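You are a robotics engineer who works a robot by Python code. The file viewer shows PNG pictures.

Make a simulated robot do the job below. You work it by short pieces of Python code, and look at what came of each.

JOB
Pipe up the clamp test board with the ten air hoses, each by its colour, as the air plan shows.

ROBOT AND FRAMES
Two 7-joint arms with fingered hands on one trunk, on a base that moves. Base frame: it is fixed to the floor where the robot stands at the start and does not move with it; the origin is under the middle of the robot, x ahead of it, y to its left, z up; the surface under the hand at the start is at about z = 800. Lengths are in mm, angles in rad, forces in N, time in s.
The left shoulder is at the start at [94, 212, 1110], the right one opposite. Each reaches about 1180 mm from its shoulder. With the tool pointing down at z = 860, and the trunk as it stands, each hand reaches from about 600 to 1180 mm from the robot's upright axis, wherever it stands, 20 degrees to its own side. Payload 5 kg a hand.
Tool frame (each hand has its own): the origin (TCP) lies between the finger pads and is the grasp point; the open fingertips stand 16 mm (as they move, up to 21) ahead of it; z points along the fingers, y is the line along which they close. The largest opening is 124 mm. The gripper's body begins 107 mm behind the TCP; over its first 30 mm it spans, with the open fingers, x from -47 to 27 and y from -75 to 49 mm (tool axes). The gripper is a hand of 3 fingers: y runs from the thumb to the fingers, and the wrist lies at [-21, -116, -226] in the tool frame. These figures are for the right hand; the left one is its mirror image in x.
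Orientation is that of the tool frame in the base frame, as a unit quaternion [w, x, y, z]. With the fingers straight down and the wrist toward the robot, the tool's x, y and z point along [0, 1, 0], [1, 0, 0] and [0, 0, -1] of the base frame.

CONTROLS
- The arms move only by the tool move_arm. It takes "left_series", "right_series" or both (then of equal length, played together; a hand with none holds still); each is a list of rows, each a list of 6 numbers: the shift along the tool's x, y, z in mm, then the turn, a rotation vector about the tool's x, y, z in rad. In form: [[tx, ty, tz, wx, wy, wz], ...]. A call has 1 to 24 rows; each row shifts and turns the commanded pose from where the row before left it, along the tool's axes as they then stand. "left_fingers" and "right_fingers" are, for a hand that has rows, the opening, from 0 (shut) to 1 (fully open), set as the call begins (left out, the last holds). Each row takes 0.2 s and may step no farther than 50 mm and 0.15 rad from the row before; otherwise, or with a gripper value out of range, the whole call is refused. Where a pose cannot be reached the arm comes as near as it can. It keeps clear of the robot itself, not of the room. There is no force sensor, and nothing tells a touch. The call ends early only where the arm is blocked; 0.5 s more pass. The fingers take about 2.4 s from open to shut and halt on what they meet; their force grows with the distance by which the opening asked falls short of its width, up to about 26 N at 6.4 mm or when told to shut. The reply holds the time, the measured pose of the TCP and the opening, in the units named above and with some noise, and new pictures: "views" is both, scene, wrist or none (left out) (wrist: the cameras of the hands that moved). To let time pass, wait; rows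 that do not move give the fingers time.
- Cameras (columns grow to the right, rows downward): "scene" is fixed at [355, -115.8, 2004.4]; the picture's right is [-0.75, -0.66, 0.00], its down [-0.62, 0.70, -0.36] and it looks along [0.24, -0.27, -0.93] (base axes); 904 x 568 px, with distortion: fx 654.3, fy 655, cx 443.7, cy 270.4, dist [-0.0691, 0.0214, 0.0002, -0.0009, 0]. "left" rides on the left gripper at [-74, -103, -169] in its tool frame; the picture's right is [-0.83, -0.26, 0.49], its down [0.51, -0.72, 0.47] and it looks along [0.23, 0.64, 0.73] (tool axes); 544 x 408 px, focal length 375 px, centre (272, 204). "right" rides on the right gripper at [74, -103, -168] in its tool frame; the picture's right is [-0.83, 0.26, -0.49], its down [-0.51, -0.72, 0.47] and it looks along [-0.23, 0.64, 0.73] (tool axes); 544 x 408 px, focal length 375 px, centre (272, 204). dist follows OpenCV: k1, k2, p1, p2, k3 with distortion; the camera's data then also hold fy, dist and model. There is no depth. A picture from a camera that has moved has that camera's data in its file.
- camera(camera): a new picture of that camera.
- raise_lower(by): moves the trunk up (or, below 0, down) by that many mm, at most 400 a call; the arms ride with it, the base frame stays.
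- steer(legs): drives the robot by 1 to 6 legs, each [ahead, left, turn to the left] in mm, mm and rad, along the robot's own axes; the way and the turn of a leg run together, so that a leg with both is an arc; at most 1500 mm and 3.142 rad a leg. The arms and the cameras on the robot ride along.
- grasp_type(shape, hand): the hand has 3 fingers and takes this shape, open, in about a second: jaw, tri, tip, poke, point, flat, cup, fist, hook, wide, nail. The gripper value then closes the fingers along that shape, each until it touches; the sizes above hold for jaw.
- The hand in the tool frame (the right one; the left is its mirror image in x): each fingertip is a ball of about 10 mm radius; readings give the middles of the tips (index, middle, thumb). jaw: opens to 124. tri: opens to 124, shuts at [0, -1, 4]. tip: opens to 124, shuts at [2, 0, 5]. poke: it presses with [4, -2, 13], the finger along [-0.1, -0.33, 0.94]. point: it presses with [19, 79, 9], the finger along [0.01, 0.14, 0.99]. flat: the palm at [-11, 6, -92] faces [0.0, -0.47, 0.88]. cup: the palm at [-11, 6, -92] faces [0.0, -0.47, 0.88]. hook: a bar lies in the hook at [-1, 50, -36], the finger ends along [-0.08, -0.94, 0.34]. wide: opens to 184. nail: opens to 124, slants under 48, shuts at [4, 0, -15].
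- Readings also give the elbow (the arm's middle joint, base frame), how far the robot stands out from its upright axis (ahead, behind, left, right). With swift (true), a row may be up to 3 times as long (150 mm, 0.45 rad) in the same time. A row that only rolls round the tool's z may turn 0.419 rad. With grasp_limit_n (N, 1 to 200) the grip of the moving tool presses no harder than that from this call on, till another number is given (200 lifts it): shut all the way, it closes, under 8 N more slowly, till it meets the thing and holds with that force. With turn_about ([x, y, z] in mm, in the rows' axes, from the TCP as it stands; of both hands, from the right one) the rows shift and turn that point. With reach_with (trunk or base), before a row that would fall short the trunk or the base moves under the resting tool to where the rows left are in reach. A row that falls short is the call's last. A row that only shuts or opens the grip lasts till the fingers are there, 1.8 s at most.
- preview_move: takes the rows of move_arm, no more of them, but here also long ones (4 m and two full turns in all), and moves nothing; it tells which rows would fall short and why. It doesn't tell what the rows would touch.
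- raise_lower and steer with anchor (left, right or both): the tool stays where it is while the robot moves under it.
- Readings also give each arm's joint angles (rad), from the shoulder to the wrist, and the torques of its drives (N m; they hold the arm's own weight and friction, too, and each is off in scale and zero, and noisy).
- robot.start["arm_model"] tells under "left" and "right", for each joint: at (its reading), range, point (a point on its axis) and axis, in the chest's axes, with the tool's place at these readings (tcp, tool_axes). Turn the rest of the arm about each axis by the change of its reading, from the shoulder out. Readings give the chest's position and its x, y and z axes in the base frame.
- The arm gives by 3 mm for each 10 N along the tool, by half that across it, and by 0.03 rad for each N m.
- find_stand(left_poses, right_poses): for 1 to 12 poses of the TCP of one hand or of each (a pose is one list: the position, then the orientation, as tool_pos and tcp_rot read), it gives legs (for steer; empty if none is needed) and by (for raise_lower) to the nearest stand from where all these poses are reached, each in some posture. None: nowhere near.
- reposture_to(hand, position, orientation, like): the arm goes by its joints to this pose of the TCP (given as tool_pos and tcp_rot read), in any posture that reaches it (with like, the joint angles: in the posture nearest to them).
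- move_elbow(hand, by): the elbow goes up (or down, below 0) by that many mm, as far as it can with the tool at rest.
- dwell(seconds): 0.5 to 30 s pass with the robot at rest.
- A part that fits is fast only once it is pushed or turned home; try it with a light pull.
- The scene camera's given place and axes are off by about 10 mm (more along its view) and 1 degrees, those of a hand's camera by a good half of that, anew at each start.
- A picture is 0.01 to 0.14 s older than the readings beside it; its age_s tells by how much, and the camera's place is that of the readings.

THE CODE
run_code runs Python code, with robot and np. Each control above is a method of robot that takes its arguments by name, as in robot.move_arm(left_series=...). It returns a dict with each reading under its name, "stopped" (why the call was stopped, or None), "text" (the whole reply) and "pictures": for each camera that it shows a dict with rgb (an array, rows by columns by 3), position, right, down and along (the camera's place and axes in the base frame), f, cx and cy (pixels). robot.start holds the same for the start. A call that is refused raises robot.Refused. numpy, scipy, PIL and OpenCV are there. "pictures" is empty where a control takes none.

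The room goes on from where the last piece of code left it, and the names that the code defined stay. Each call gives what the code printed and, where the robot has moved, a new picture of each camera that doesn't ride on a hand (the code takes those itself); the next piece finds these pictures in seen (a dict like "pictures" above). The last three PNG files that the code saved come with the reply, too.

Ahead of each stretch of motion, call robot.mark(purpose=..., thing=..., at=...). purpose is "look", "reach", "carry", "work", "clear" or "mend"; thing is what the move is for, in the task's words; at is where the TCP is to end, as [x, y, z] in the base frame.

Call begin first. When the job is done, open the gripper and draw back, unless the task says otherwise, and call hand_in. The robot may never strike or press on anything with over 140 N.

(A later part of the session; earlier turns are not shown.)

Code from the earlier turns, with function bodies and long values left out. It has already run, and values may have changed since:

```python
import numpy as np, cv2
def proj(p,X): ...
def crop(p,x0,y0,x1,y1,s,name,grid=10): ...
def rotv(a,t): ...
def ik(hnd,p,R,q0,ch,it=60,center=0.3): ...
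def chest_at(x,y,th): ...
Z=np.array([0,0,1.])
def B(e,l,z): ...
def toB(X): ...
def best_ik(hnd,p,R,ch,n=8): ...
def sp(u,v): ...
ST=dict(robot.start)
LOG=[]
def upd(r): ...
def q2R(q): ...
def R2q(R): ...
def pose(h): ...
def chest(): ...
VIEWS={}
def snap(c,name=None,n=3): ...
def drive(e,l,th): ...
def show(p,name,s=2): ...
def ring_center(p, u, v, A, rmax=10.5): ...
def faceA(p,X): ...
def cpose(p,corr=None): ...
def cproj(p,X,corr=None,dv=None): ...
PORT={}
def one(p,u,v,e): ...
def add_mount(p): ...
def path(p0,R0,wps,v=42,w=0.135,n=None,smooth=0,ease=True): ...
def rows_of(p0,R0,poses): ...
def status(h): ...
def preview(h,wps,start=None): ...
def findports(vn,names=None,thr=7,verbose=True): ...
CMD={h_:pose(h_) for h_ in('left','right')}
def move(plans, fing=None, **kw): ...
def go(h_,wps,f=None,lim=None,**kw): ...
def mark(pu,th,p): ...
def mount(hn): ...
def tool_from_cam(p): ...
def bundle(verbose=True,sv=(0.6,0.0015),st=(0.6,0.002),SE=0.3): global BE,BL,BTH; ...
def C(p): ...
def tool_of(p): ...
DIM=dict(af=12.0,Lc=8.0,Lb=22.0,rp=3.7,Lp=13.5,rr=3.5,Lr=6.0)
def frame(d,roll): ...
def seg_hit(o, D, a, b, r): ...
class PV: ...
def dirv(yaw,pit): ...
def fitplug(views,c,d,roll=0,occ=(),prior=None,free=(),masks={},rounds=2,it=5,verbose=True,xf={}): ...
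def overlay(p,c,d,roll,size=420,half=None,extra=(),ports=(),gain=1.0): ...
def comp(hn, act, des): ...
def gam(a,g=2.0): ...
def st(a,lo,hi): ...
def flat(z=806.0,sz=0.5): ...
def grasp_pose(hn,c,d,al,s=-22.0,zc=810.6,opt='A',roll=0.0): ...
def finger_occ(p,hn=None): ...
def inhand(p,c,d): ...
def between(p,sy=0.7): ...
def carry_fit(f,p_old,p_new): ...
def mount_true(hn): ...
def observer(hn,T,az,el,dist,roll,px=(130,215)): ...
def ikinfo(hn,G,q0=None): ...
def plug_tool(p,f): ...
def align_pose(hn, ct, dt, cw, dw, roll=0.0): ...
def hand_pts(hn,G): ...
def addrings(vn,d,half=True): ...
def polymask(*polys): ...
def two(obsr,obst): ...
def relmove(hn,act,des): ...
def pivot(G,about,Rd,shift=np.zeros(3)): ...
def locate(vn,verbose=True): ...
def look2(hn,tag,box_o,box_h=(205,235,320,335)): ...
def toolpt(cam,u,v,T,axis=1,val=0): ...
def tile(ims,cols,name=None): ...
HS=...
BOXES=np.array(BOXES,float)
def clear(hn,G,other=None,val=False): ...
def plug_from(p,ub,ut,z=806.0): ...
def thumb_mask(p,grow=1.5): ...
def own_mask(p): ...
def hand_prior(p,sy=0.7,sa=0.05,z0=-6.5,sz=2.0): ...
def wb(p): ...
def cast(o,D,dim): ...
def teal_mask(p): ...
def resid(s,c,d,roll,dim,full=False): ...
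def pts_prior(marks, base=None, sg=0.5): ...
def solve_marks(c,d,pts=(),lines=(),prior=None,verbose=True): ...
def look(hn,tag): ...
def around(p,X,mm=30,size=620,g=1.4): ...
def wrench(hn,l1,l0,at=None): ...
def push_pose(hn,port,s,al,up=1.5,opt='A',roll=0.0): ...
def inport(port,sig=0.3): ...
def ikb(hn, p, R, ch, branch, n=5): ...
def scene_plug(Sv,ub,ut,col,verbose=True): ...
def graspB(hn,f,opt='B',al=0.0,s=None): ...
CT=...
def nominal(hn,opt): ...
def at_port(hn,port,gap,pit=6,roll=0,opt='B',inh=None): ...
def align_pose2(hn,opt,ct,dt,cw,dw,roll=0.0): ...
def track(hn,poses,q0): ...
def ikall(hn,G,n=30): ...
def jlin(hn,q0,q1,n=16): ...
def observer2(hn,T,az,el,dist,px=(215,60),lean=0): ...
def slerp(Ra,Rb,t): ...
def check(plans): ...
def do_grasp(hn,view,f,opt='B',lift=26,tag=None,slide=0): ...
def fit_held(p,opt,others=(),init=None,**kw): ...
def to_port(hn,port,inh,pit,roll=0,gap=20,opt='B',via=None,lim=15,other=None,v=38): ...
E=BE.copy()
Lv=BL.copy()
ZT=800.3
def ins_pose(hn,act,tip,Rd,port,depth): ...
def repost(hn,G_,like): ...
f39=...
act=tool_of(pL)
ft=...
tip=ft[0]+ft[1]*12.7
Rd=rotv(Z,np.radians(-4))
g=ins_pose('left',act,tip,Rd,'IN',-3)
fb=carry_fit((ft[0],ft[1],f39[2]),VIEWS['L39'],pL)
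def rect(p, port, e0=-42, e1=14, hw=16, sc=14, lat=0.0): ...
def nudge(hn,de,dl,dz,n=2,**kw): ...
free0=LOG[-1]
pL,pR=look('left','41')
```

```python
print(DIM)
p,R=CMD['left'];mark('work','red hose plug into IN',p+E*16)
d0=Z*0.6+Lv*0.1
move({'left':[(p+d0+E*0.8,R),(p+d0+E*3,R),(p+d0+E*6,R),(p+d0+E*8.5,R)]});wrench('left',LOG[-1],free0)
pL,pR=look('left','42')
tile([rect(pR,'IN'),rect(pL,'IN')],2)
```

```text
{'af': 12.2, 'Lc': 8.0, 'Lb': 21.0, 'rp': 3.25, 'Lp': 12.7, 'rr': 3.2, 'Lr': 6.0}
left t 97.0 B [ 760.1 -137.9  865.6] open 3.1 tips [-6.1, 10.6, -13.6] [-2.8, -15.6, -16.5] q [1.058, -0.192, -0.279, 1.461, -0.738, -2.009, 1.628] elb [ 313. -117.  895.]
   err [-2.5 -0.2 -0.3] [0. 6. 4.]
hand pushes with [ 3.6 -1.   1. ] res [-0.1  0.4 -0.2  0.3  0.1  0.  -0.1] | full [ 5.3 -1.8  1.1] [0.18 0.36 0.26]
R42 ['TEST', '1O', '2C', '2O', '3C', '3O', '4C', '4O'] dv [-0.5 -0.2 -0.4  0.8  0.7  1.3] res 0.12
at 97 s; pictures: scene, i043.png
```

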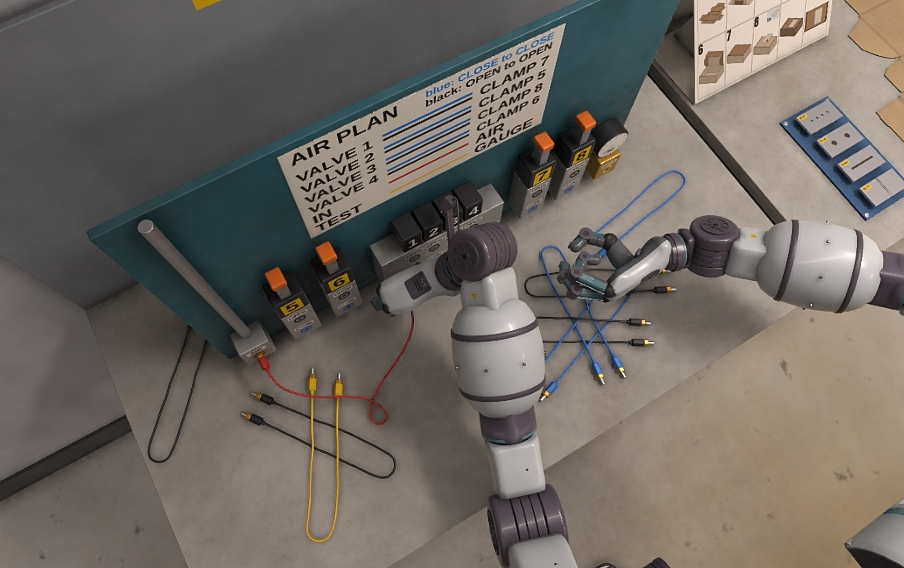

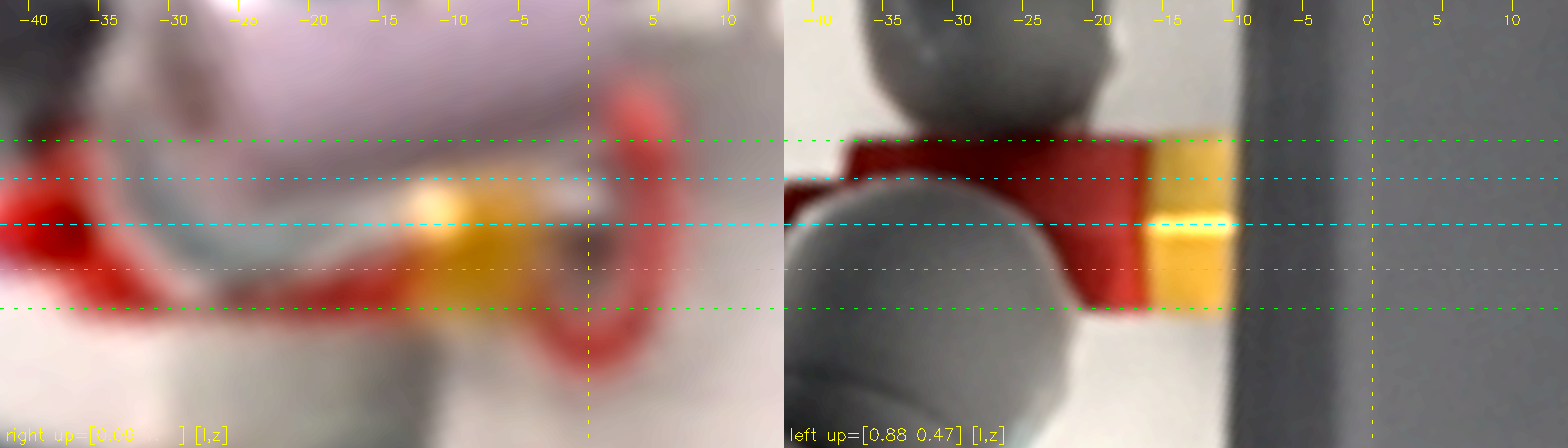

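```python
p,R=CMD['left']
move({'left':[(p+E*3+Z*0.2,R),(p+E*6+Z*0.3,R),(p+E*8.5+Z*0.3,R)]});wrench('left',LOG[-1],free0)
pL,pR=look('left','43')
tile([rect(pR,'IN'),rect(pL,'IN')],2)
```

```text
left t 98.1 B [ 764.9 -137.5  868. ] open 2.9 tips [-6.1, 10.6, -13.6] [-0.3, -14.8, -15.9] q [1.077, -0.173, -0.3, 1.44, -0.702, -2.016, 1.653] elb [ 321. -109.  898.]
   err [-6.2  0.2  1.8] [0. 4. 4.]
hand pushes with [11.6  0.4  0.8] res [-0.9  0.6 -1.2  0.7 -0.4  0.5 -0.6] | full [17.7 -0.6  1.9] [-0.1   1.43  0.85]
R43 ['5C', 'TEST', '1O', '2C', '2O', '3C', '3O', '4C', '4O'] dv [-0.6  0.   0.6  2.  -2.3  0.3] res 0.13
at 98 s; pictures: scene, i044.png
```

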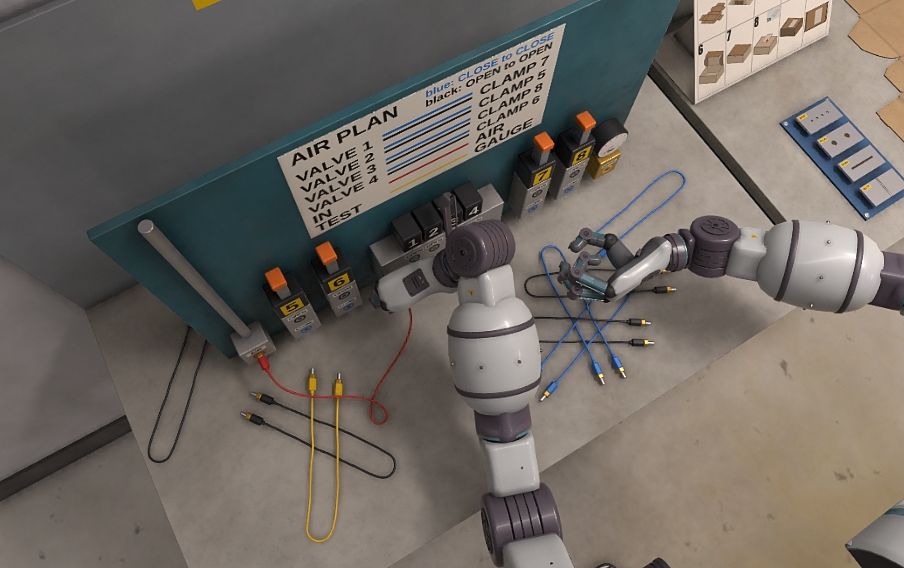

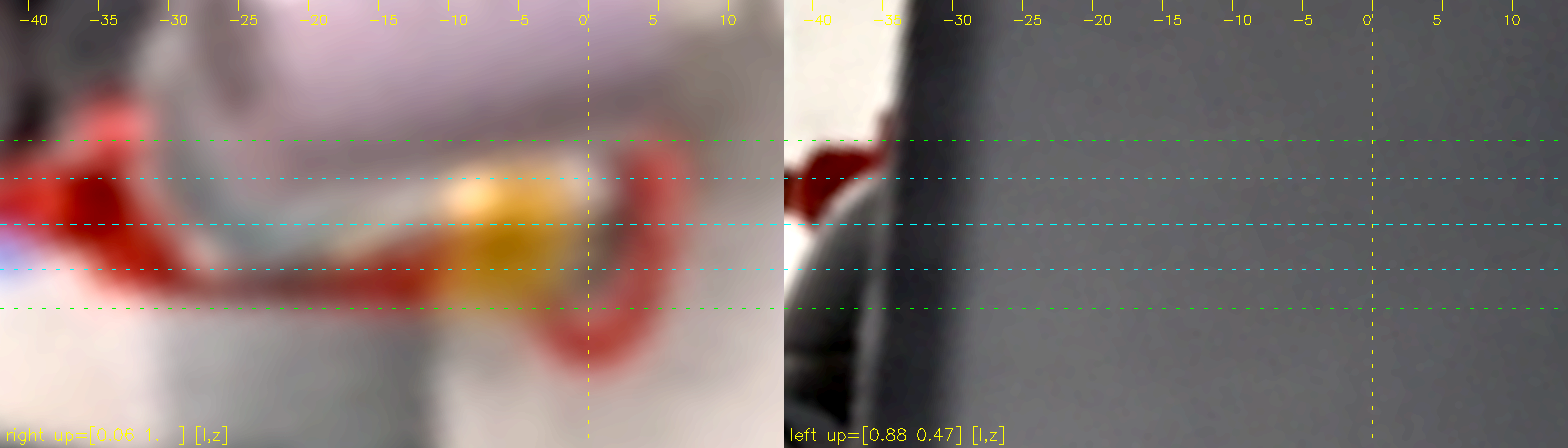

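```python
print(toB(pL['position']).round(1),clear('left',tool_of(pL)));print(HS[:8].round(0));print(BOXES[:4])
S=snap('scene','S43',n=3)
tile([gam(crop(pR,0,0,544,408,2,None,20),1.3),crop(S,400,160,520,260,8,None,10),gam(crop(pL,0,0,544,408,2,None,20),1.3),around(pR,pL['position'],70,800)],2)
```

```text
[ 800.6 -236.8 1049.3] board 12.1(#0,box1) table 73(#10)
[[  5.  15. -15.  10.]
 [  6.  34. -23.  11.]
 [  8.  58. -36.  12.]
 [ 11.  50. -68.  12.]
 [ 15.  40. -98.  13.]
 [-16.  38. -32.  11.]
 [-15.   8. -35.  10.]
 [-16.  40. -65.  12.]]
[[ 834.   900.  -680.   198.   800.  1340. ]
 [ 788.8  840.  -364.  -118.   845.   972. ]
 [ 790.   840.  -321.  -161.   972.  1010. ]
 [ 788.8  840.   112.   162.   845.   905. ]]
at 98 s; pictures: i045.png
```

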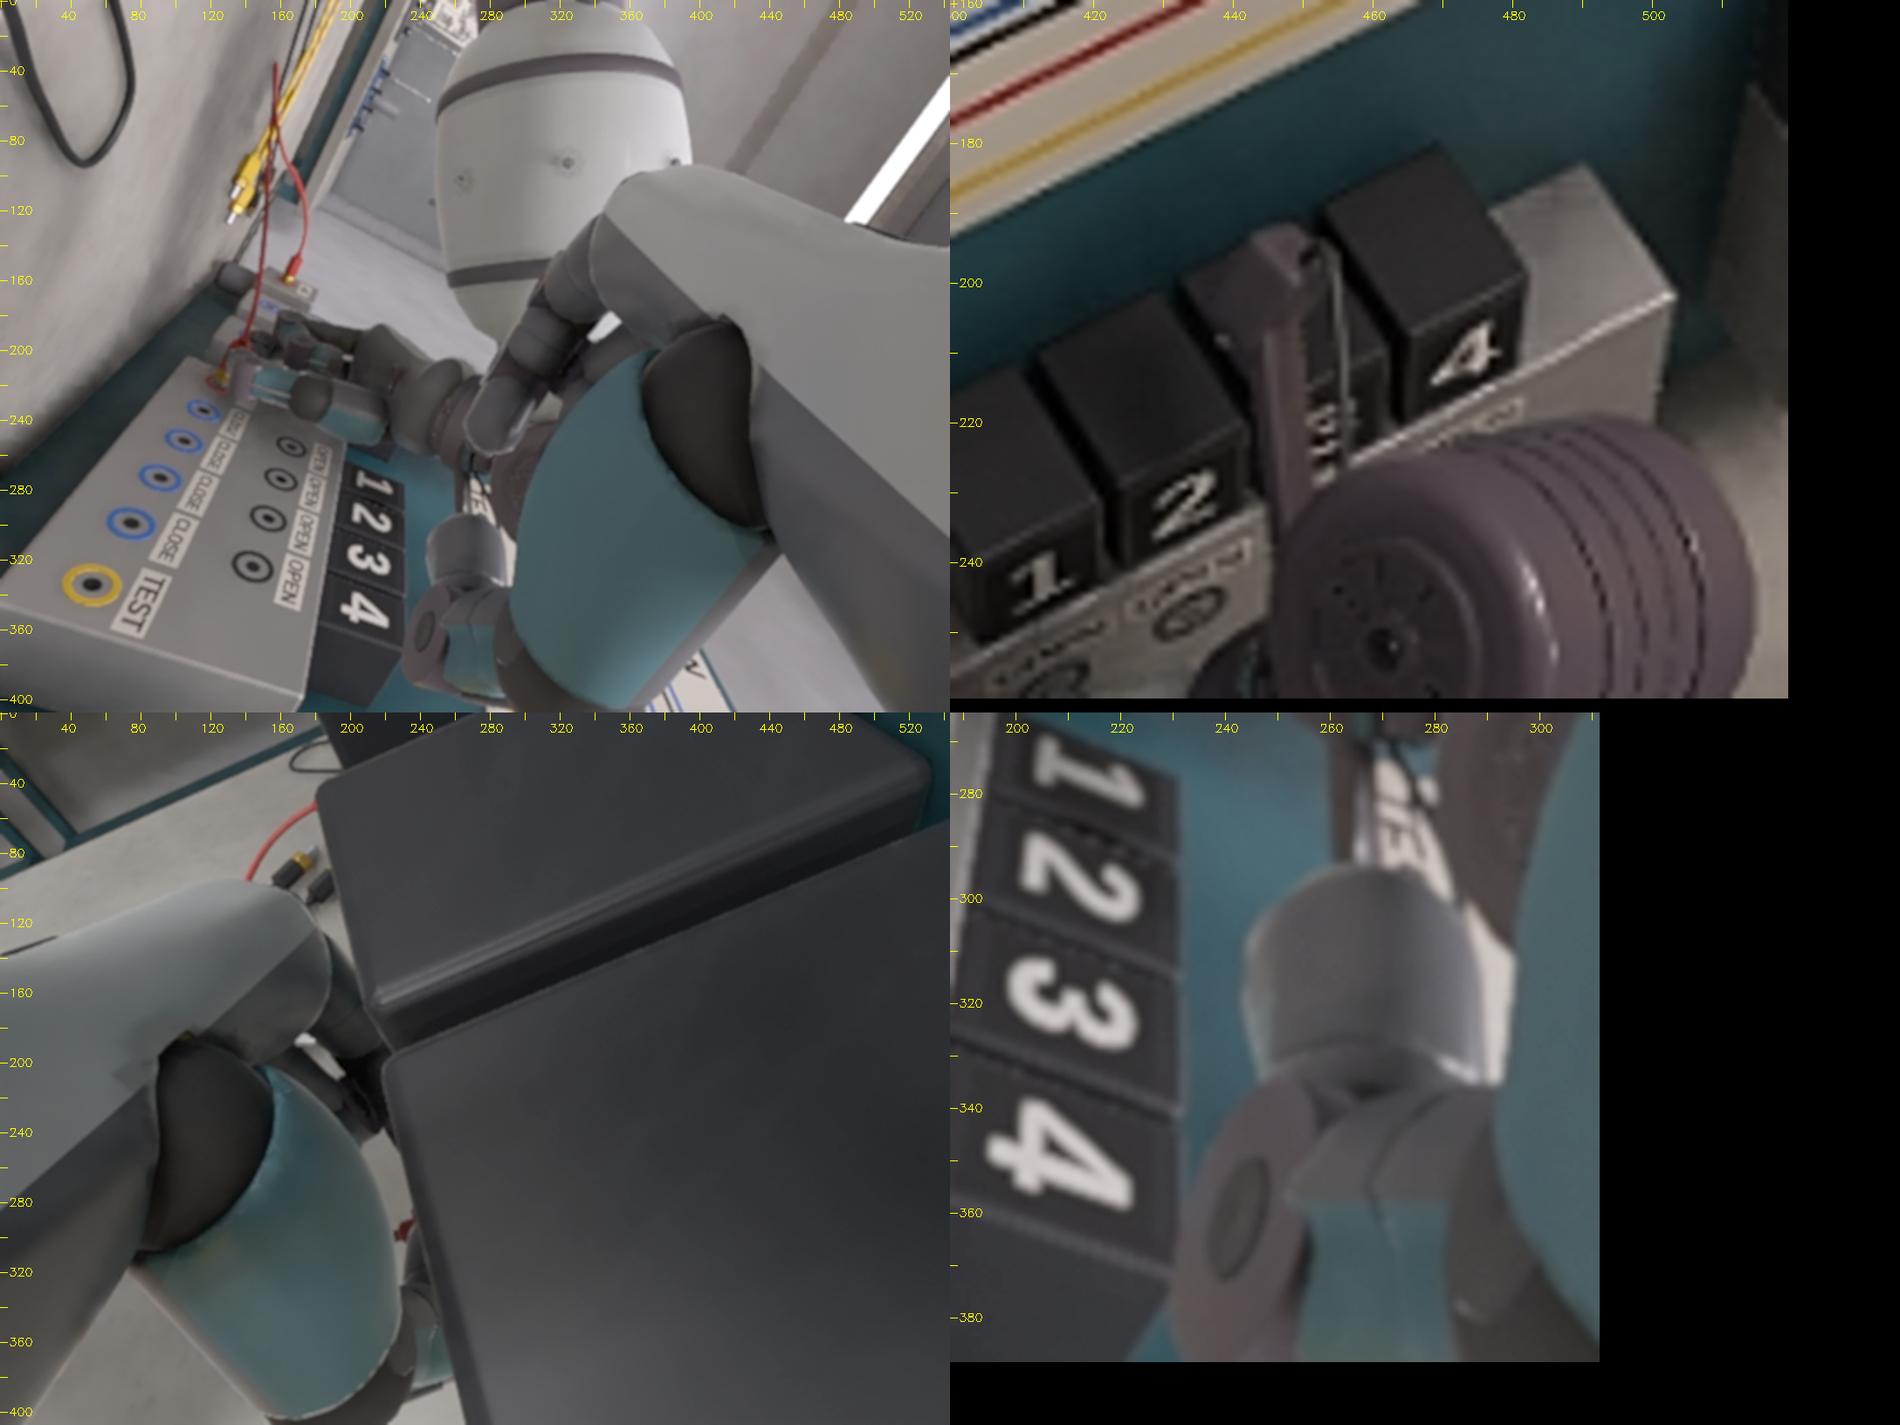

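```python
p,R=CMD['left']
move({'left':[(p+E*1-Z*2.2,R),(p+E*3-Z*2.4,R),(p+E*4-Z*2.4,R)]});wrench('left',LOG[-1],free0)
pL,pR=look('left','44')
tile([rect(pR,'IN'),rect(VIEWS['R43'],'IN')],2)
```

```text
left t 99.0 B [ 769.7 -137.9  866.9] open 3.2 tips [-6.1, 10.6, -13.6] [-1.1, -15.3, -15.9] q [1.084, -0.164, -0.307, 1.424, -0.686, -2.012, 1.667] elb [ 325. -105.  900.]
   err [-5.4 -0.2  3.1] [0. 4. 6.]
hand pushes with [12.7  0.2 -2.8] res [-1.1  0.5 -0.8  1.  -0.2  0.4 -0.3] | full [19.9 -1.6 -1.9] [0.17 1.64 1.01]
R44 ['5C', 'TEST', '2C', '2O', '3C', '3O', '4C', '4O'] dv [-0.6  0.1  0.9  0.9 -2.1  0.1] res 0.11
at 99 s; pictures: scene, i046.png
```

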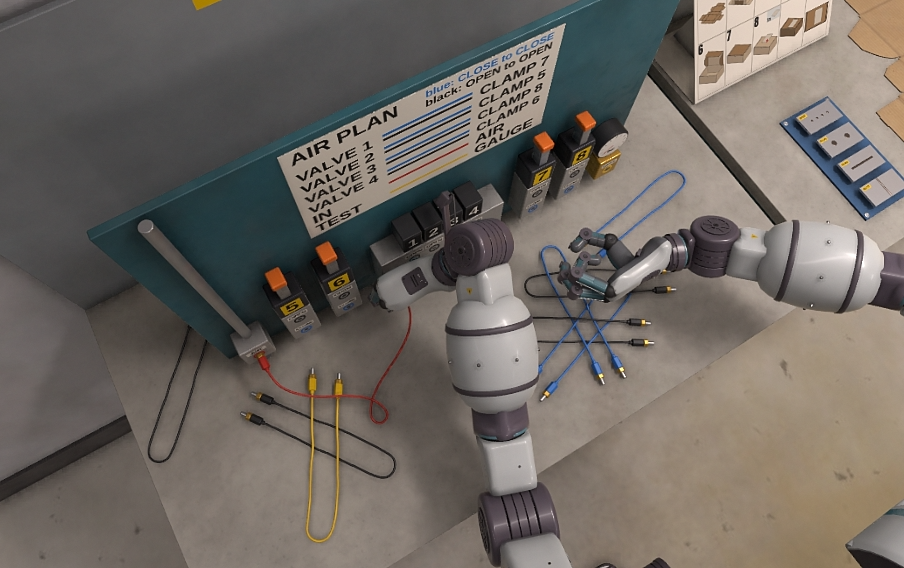

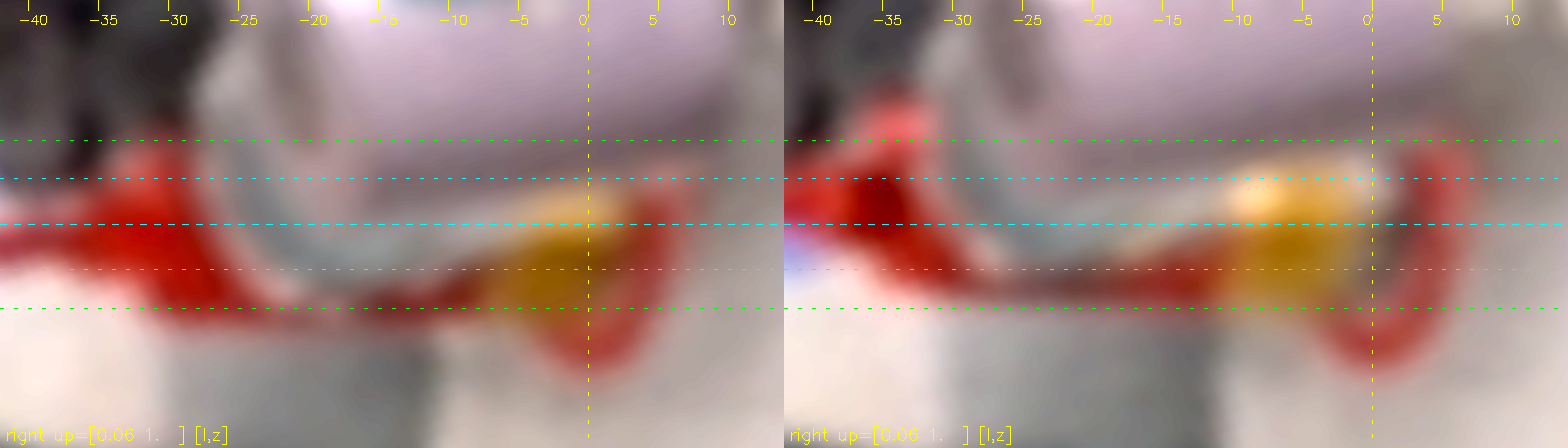

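```python
p,R=CMD['left']
move({'left':[(p+E*1.2-Z*0.3,R),(p+E*2.2-Z*0.5,R)]});wrench('left',LOG[-1],free0)
pR1=snap('right','R45',n=5);findports('R45',verbose=False);locate('R45')
p,R=CMD['left']
move({'left':[(p-E*4+Z*0.8,R),(p-E*8+Z*1.6,R),(p-E*10.5+Z*2,R)]});wrench('left',LOG[-1],free0)
pR2=snap('right','R46',n=5);findports('R46',verbose=False);locate('R46')
tile([rect(pR1,'IN'),rect(pR2,'IN')],2)
```

```text
left t 99.5 B [ 771.2 -137.   868. ] open 3.6 tips [-6.1, 10.6, -13.6] [-1.1, -15.3, -15.9] q [1.086, -0.166, -0.307, 1.419, -0.684, -2.011, 1.669] elb [ 325. -107.  900.]
   err [-6.1  0.7  4.7] [-1.  2.  4.]
hand pushes with [14.8  0.1 -4.1] res [-0.3  0.9 -1.4  0.3 -0.2  0.3 -0.5] | full [17.7 -0.1 -3.4] [-0.17  0.71  0.41]
R45 ['5C', '2C', '2O', '3C', '3O', '4C', '4O'] dv [-0.6  0.3  0.8  1.3 -1.9 -0.1] res 0.12
left t 100.4 B [ 765.9 -137.6  865.7] open 3.1 tips [-6.1, 10.6, -13.6] [-4.9, -14.7, -16.2] q [1.075, -0.175, -0.298, 1.445, -0.705, -2.014, 1.649] elb [ 318. -110.  898.]
   err [-0.9  0.1  0.4] [0. 6. 2.]
hand pushes with [-4.3  1.3  0.8] res [-0.4  0.2 -0.5  0.3 -0.9  1.2 -2.4] | full [-1.6  0.6  1.3] [-0.29  0.73  0.62]
R46 ['TEST', '1O', '2C', '2O', '3C', '3O', '4C', '4O'] dv [-0.4 -0.9  0.2  0.  -1.4  1. ] res 0.13
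at 100 s; pictures: scene, i047.png
```

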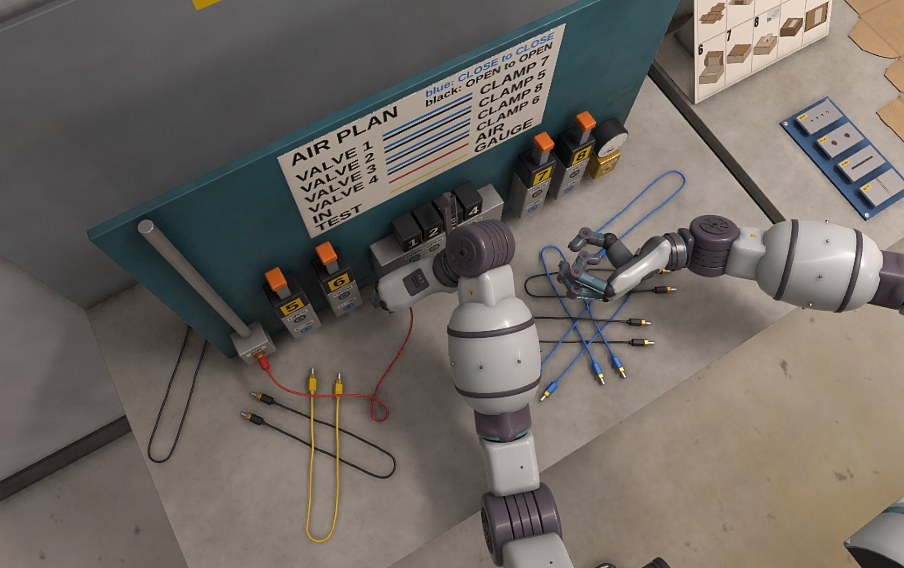

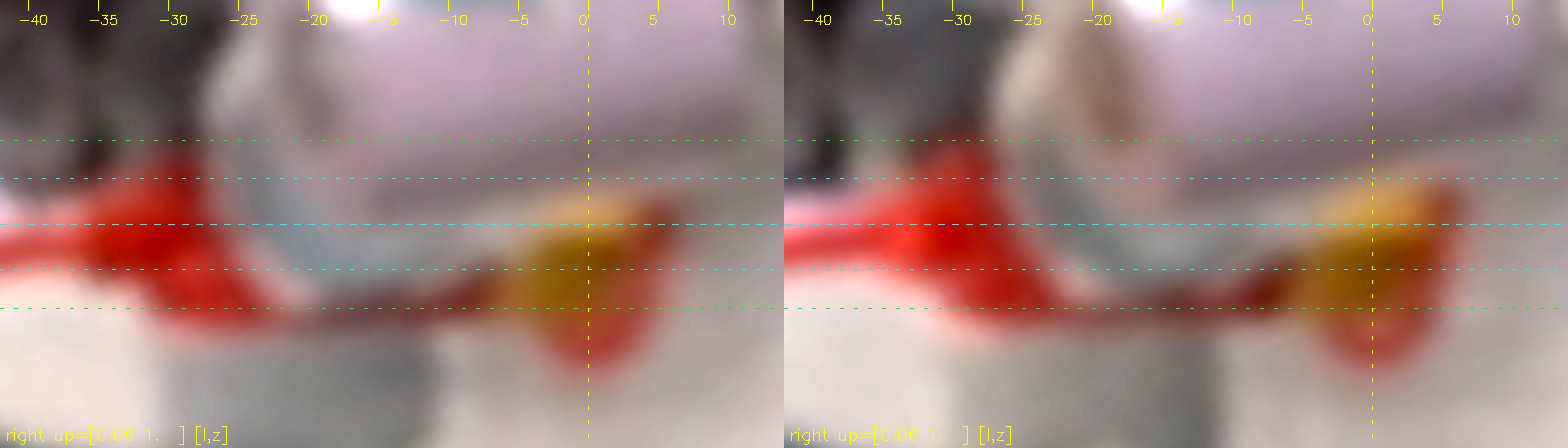

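```python
def ortho(p,e0=300,e1=1100,l0=-950,l1=460,sc=0.65,z=None):
    z=ZT+2 if z is None else z
    es=np.arange(e1,e0,-1/sc);ls=np.arange(l1,l0,-1/sc);X=B(0,0,z)+es[:,None,None]*E+ls[None,:,None]*Lv;q=C(p)
    Xf=X.reshape(-1,3);dep=(Xf-q['position'])@q['along'];u=proj(q,Xf).astype(np.float32)
    rr=np.linalg.norm(np.c_[(Xf-q['position'])@q['right'],(Xf-q['position'])@q['down']],axis=1)/np.maximum(dep,1e-6)
    u[(dep<20)|(rr>1.1)]=-10;u=u.reshape(len(es),len(ls),2)
    a=cv2.remap(p['rgb'],u[...,0],u[...,1],cv2.INTER_CUBIC).copy()
    stp=100 if sc<1.5 else 20
    for e in range(int(np.ceil(e0/stp))*stp,int(e1),stp): Y=int((e1-e)*sc);cv2.line(a,(0,Y),(8,Y),(255,255,0),1);cv2.putText(a,str(e),(10,Y+4),0,0.4,(255,255,0),1)
    for l in range(int(np.ceil(l0/stp))*stp,int(l1),stp): X_=int((l1-l)*sc);cv2.line(a,(X_,0),(X_,8),(255,255,0),1);cv2.putText(a,str(l),(X_-14,20),0,0.4,(255,255,0),1)
    return a
print([(k,toB(v['position']).round().tolist()) for k,v in VIEWS.items() if k[0] in 'LR'][:30]);print([k for k in VIEWS])
S0=[k for k in VIEWS if k[0]=='S'][0]
tile([gam(ortho(VIEWS[S0],sc=1.3),1.2)],1)
```

```text
[('L0', [500.0, 76.0, 1358.0]), ('R0', [527.0, -349.0, 1364.0]), ('L1', [448.0, -310.0, 1358.0]), ('R1', [343.0, -722.0, 1366.0]), ('L2', [447.0, -310.0, 1358.0]), ('L3', [536.0, 12.0, 927.0]), ('L4', [531.0, 6.0, 882.0]), ('L5', [530.0, 4.0, 883.0]), ('L6', [530.0, 5.0, 916.0]), ('L7', [592.0, 10.0, 907.0]), ('L8', [593.0, 10.0, 910.0]), ('L9', [593.0, 10.0, 938.0]), ('L10', [593.0, 10.0, 938.0]), ('L11', [582.0, -2.0, 913.0]), ('L12', [580.0, -6.0, 909.0]), ('L13', [580.0, -6.0, 910.0]), ('L14', [581.0, -3.0, 930.0]), ('L15', [581.0, -3.0, 930.0]), ('L16', [581.0, -3.0, 930.0]), ('L17', [624.0, -41.0, 1004.0]), ('R2', [645.0, -512.0, 1046.0]), ('L18', [623.0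, -49.0, 991.0]), ('R3', [645.0, -512.0, 1046.0]), ('L19', [618.0, -52.0, 973.0]), ('R4', [645.0, -513.0, 1046.0]), ('L20', [603.0, -53.0, 965.0]), ('R20', [645.0, -513.0, 1046.0]), ('L21', [620.0, -80.0, 987.0]), ('L22', [618.0, -81.0, 963.0]), ('L23', [618.0, -82.0, 962.0])]
['S0', 'L0', 'R0', 'S1', 'L1', 'R1', 'L2', 'L3', 'L4', 'L5', 'L6', 'S2', 'L7', 'L8', 'L9', 'L10', 'L11', 'L12', 'L13', 'L14', 'L15', 'S3', 'L16', 'L17', 'R2', 'S4', 'L18', 'R3', 'L19', 'R4', 'L20', 'R20', 'S5', 'L21', 'L22', 'L23', 'R23', 'L24', 'R24', 'L25', 'R25', 'L26', 'R26', 'S6', 'L27', 'R27', 'L28', 'R28', 'L29', 'L30', 'R30', 'R31', 'L31', 'L32', 'R32', 'S7', 'S8', 'L33', 'R33', 'L34', 'R34', 'L35', 'R35', 'L36', 'R36', 'R37', 'L37', 'R38', 'L38', 'L39', 'R39', 'L40', 'R40', 'L41', 'R41', 'L42', 'R42', 'L43', 'R43', 'S43', 'L44', 'R44', 'R45', 'R46']
at 100 s; pictures: i048.png
```

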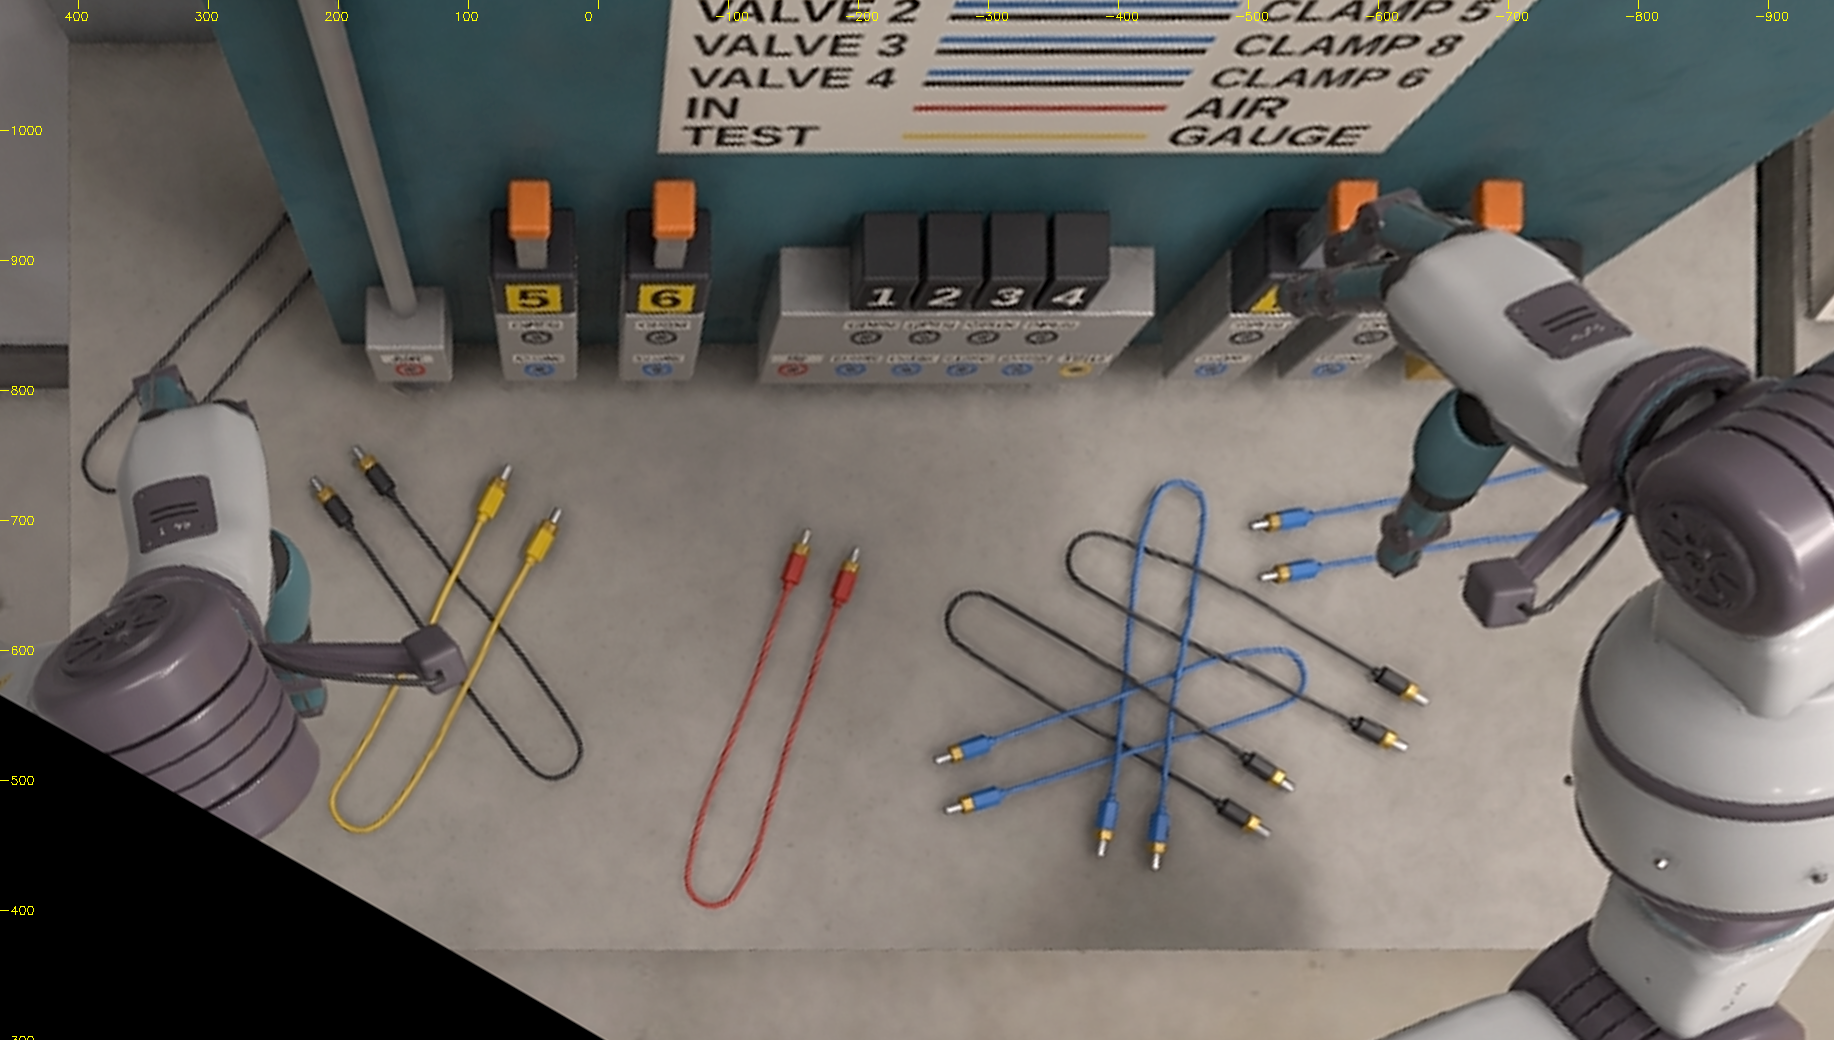

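```python
tile([gam(ortho(VIEWS[k],sc=0.62),1.2) for k in['L0','R0','L1','R1','L39','L36']],2)
```

```text
at 100 s; pictures: i049.png
```

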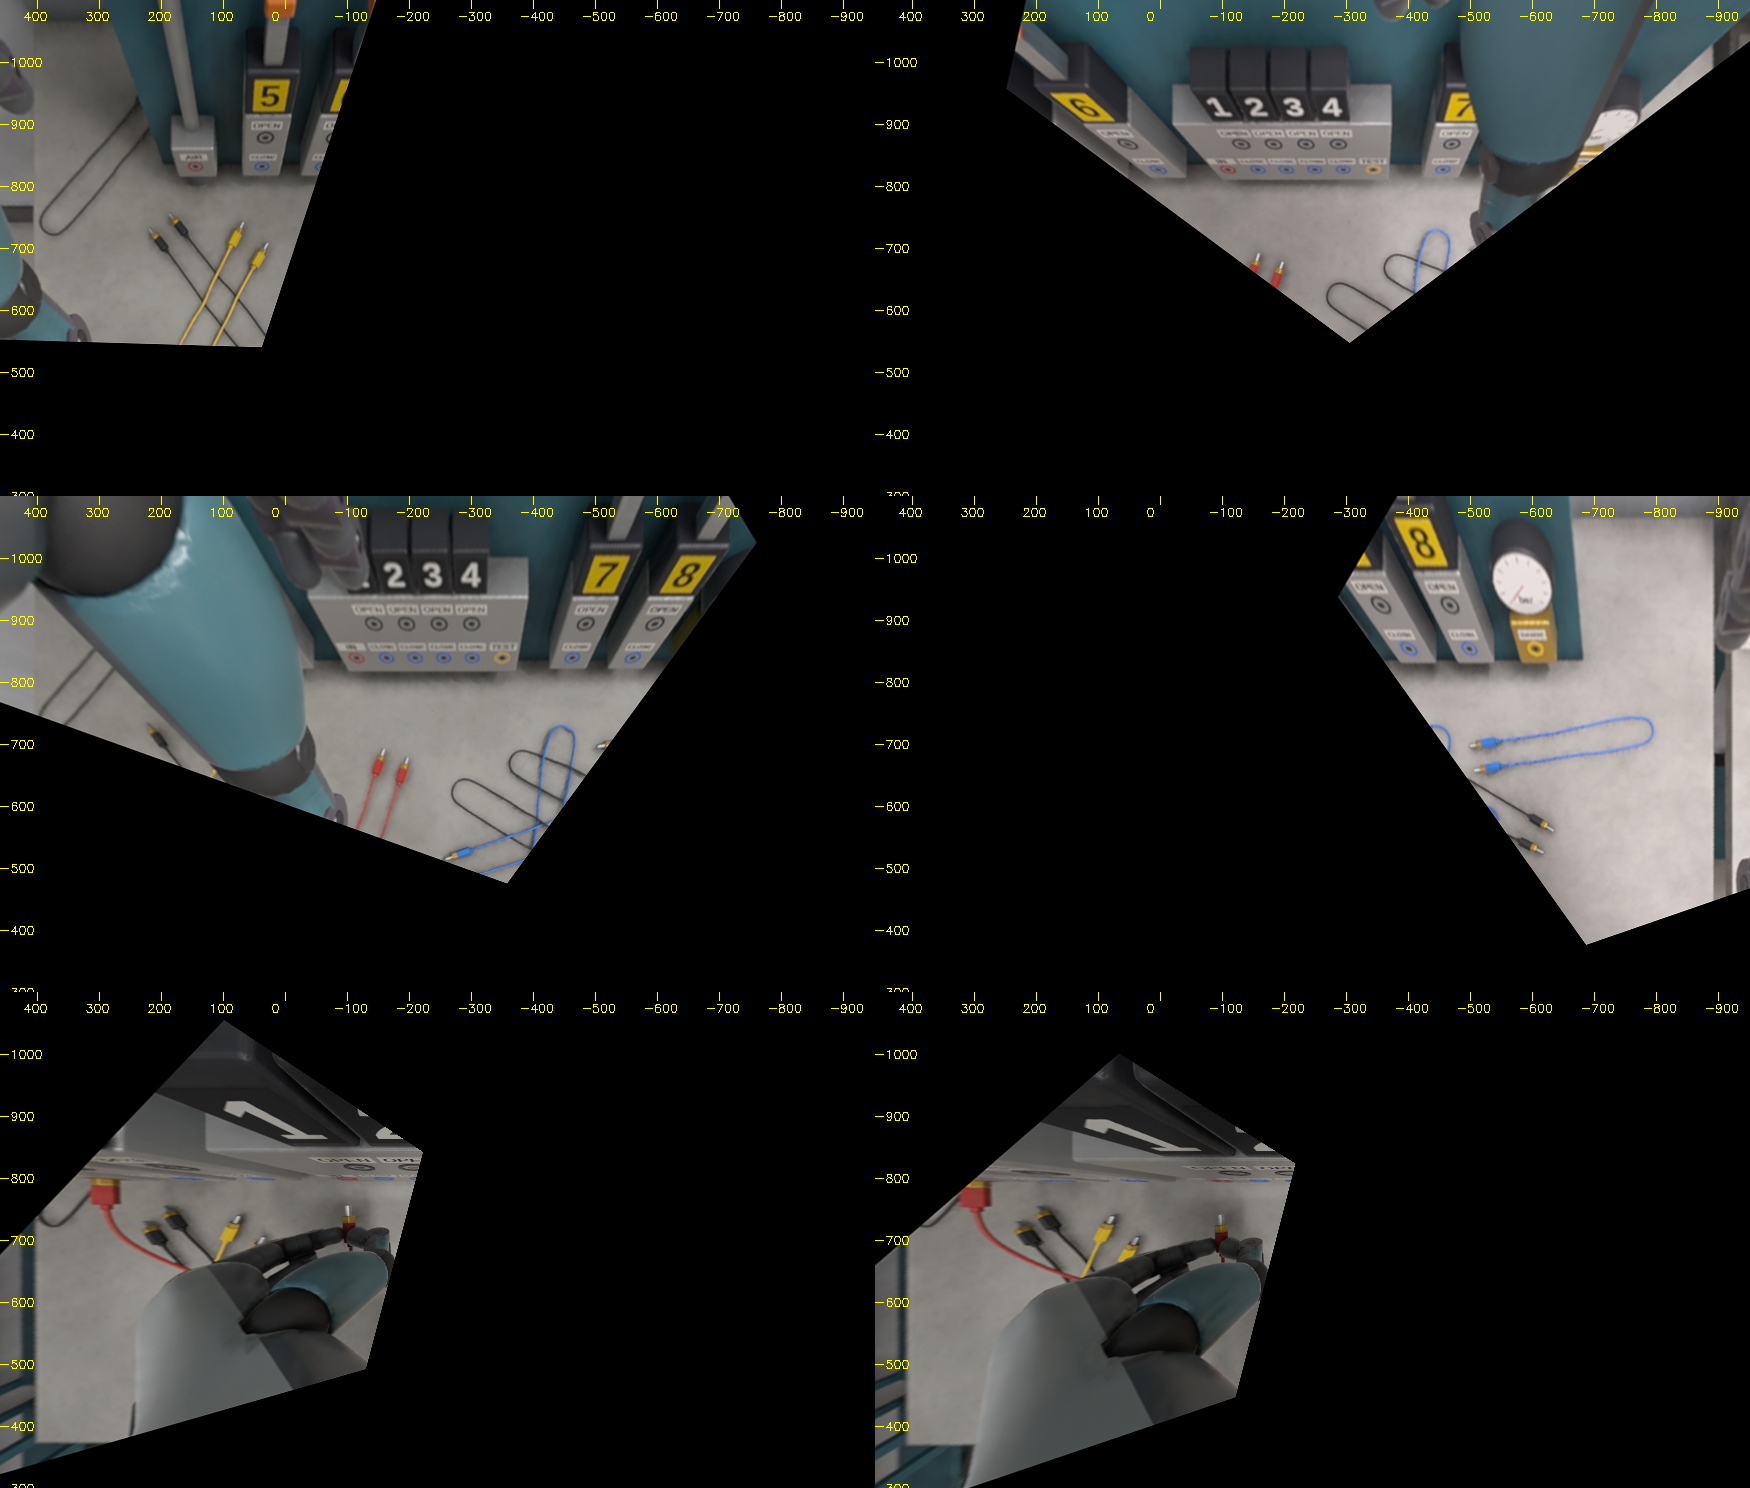

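```python
def base_el():
    x,y,t=ST['robot x, y, heading'];return toB(np.array([x,y,0]))[:2]
def ch_at(e,l,dz=0):
    c,R=chest();b=base_el();return c+E*(e-b[0])+Lv*(l-b[1])+Z*dz,R
def ikb2(hn,p,R,ch,branch):
    out=None
    for s4 in [[2.3,0.5,-1.8,1.8],[1.5,1.0,-1.2,1.6],[1.2,0.3,-0.6,1.5]]:
        for w in([[1.5,-1.5,0],[0,-1.5,1.5],[-1,-1.5,1.5],[1.5,-1.5,-2]] if branch<0 else [[-1.6,1.5,0],[0,1.2,-1],[1.5,1.5,-1.5],[-1.6,1.5,2]]):
            q,err,mg,pts=ik(hn,p,R,np.array(s4+w),ch,it=40)
            if err<2 and q[5]*branch>0 and pts[3][2]>930 and q[1]<1.5 and (out is None or mg>out[0]): out=(mg,q,pts)
    return out
print(base_el(),CT)
import time;t0=time.time()
for be,bl in[(-50,-232),(-50,-80),(-150,-232),(-50,-400)]:
    ch=ch_at(be,bl);print('base',be,bl)
    for hn in('right','left'):
        row=[]
        for k in['5C','6C','1C','3C','TEST','7C','GAUGE']:
            G_=at_port(hn,k,0,9,0);r=[ikb2(hn,*G_,ch,b) for b in(1,-1)]
            row.append(k+':'+'/'.join('--' if x is None else f'{x[0]:.2f}' for x in r))
        print('  ',hn,' '.join(row))
print(time.time()-t0)
```

```text
[ -51.2  -228.89] {('left', 'B'): array([-26.5,  -0.5, -10.3]), ('right', 'B'): array([ 26.5,  -0.5, -10.3]), ('left', 'A'): array([ 18.5,  -0.5, -10.3]), ('right', 'A'): array([-18.5,  -0.5, -10.3])}
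base -50 -232
   right 5C:--/-- 6C:0.12/0.12 1C:0.30/0.16 3C:0.33/0.17 TEST:0.34/0.17 7C:0.36/0.19 GAUGE:0.42/0.27
   left 5C:0.38/0.21 6C:0.36/0.18 1C:0.33/0.17 3C:0.31/0.16 TEST:0.27/0.15 7C:0.06/0.08 GAUGE:--/--
base -50 -80
   right 5C:0.27/0.14 6C:0.31/0.16 1C:0.34/0.17 3C:0.36/0.18 TEST:0.37/0.20 7C:0.41/0.26 GAUGE:0.53/0.42
   left 5C:0.35/0.17 6C:0.33/0.17 1C:0.28/0.15 3C:0.13/0.13 TEST:--/-- 7C:--/-- GAUGE:--/--
base -150 -232
   right 5C:--/-- 6C:--/-- 1C:0.27/0.22 3C:0.36/0.22 TEST:0.39/0.24 7C:0.42/0.27 GAUGE:0.51/0.37
   left 5C:0.45/0.30 6C:0.41/0.26 1C:0.36/0.23 3C:0.31/0.22 TEST:0.05/0.05 7C:--/-- GAUGE:--/--
base -50 -400
   right 5C:--/-- 6C:--/-- 1C:0.04/0.06 3C:0.24/0.14 TEST:0.30/0.16 7C:0.33/0.17 GAUGE:0.36/0.19
   left 5C:0.45/0.32 6C:0.40/0.25 1C:0.36/0.19 3C:0.35/0.17 TEST:0.33/0.17 7C:0.30/0.16 GAUGE:0.02/0.04
14.237603425979614
at 100 s; pictures: none, as the robot has not moved
```

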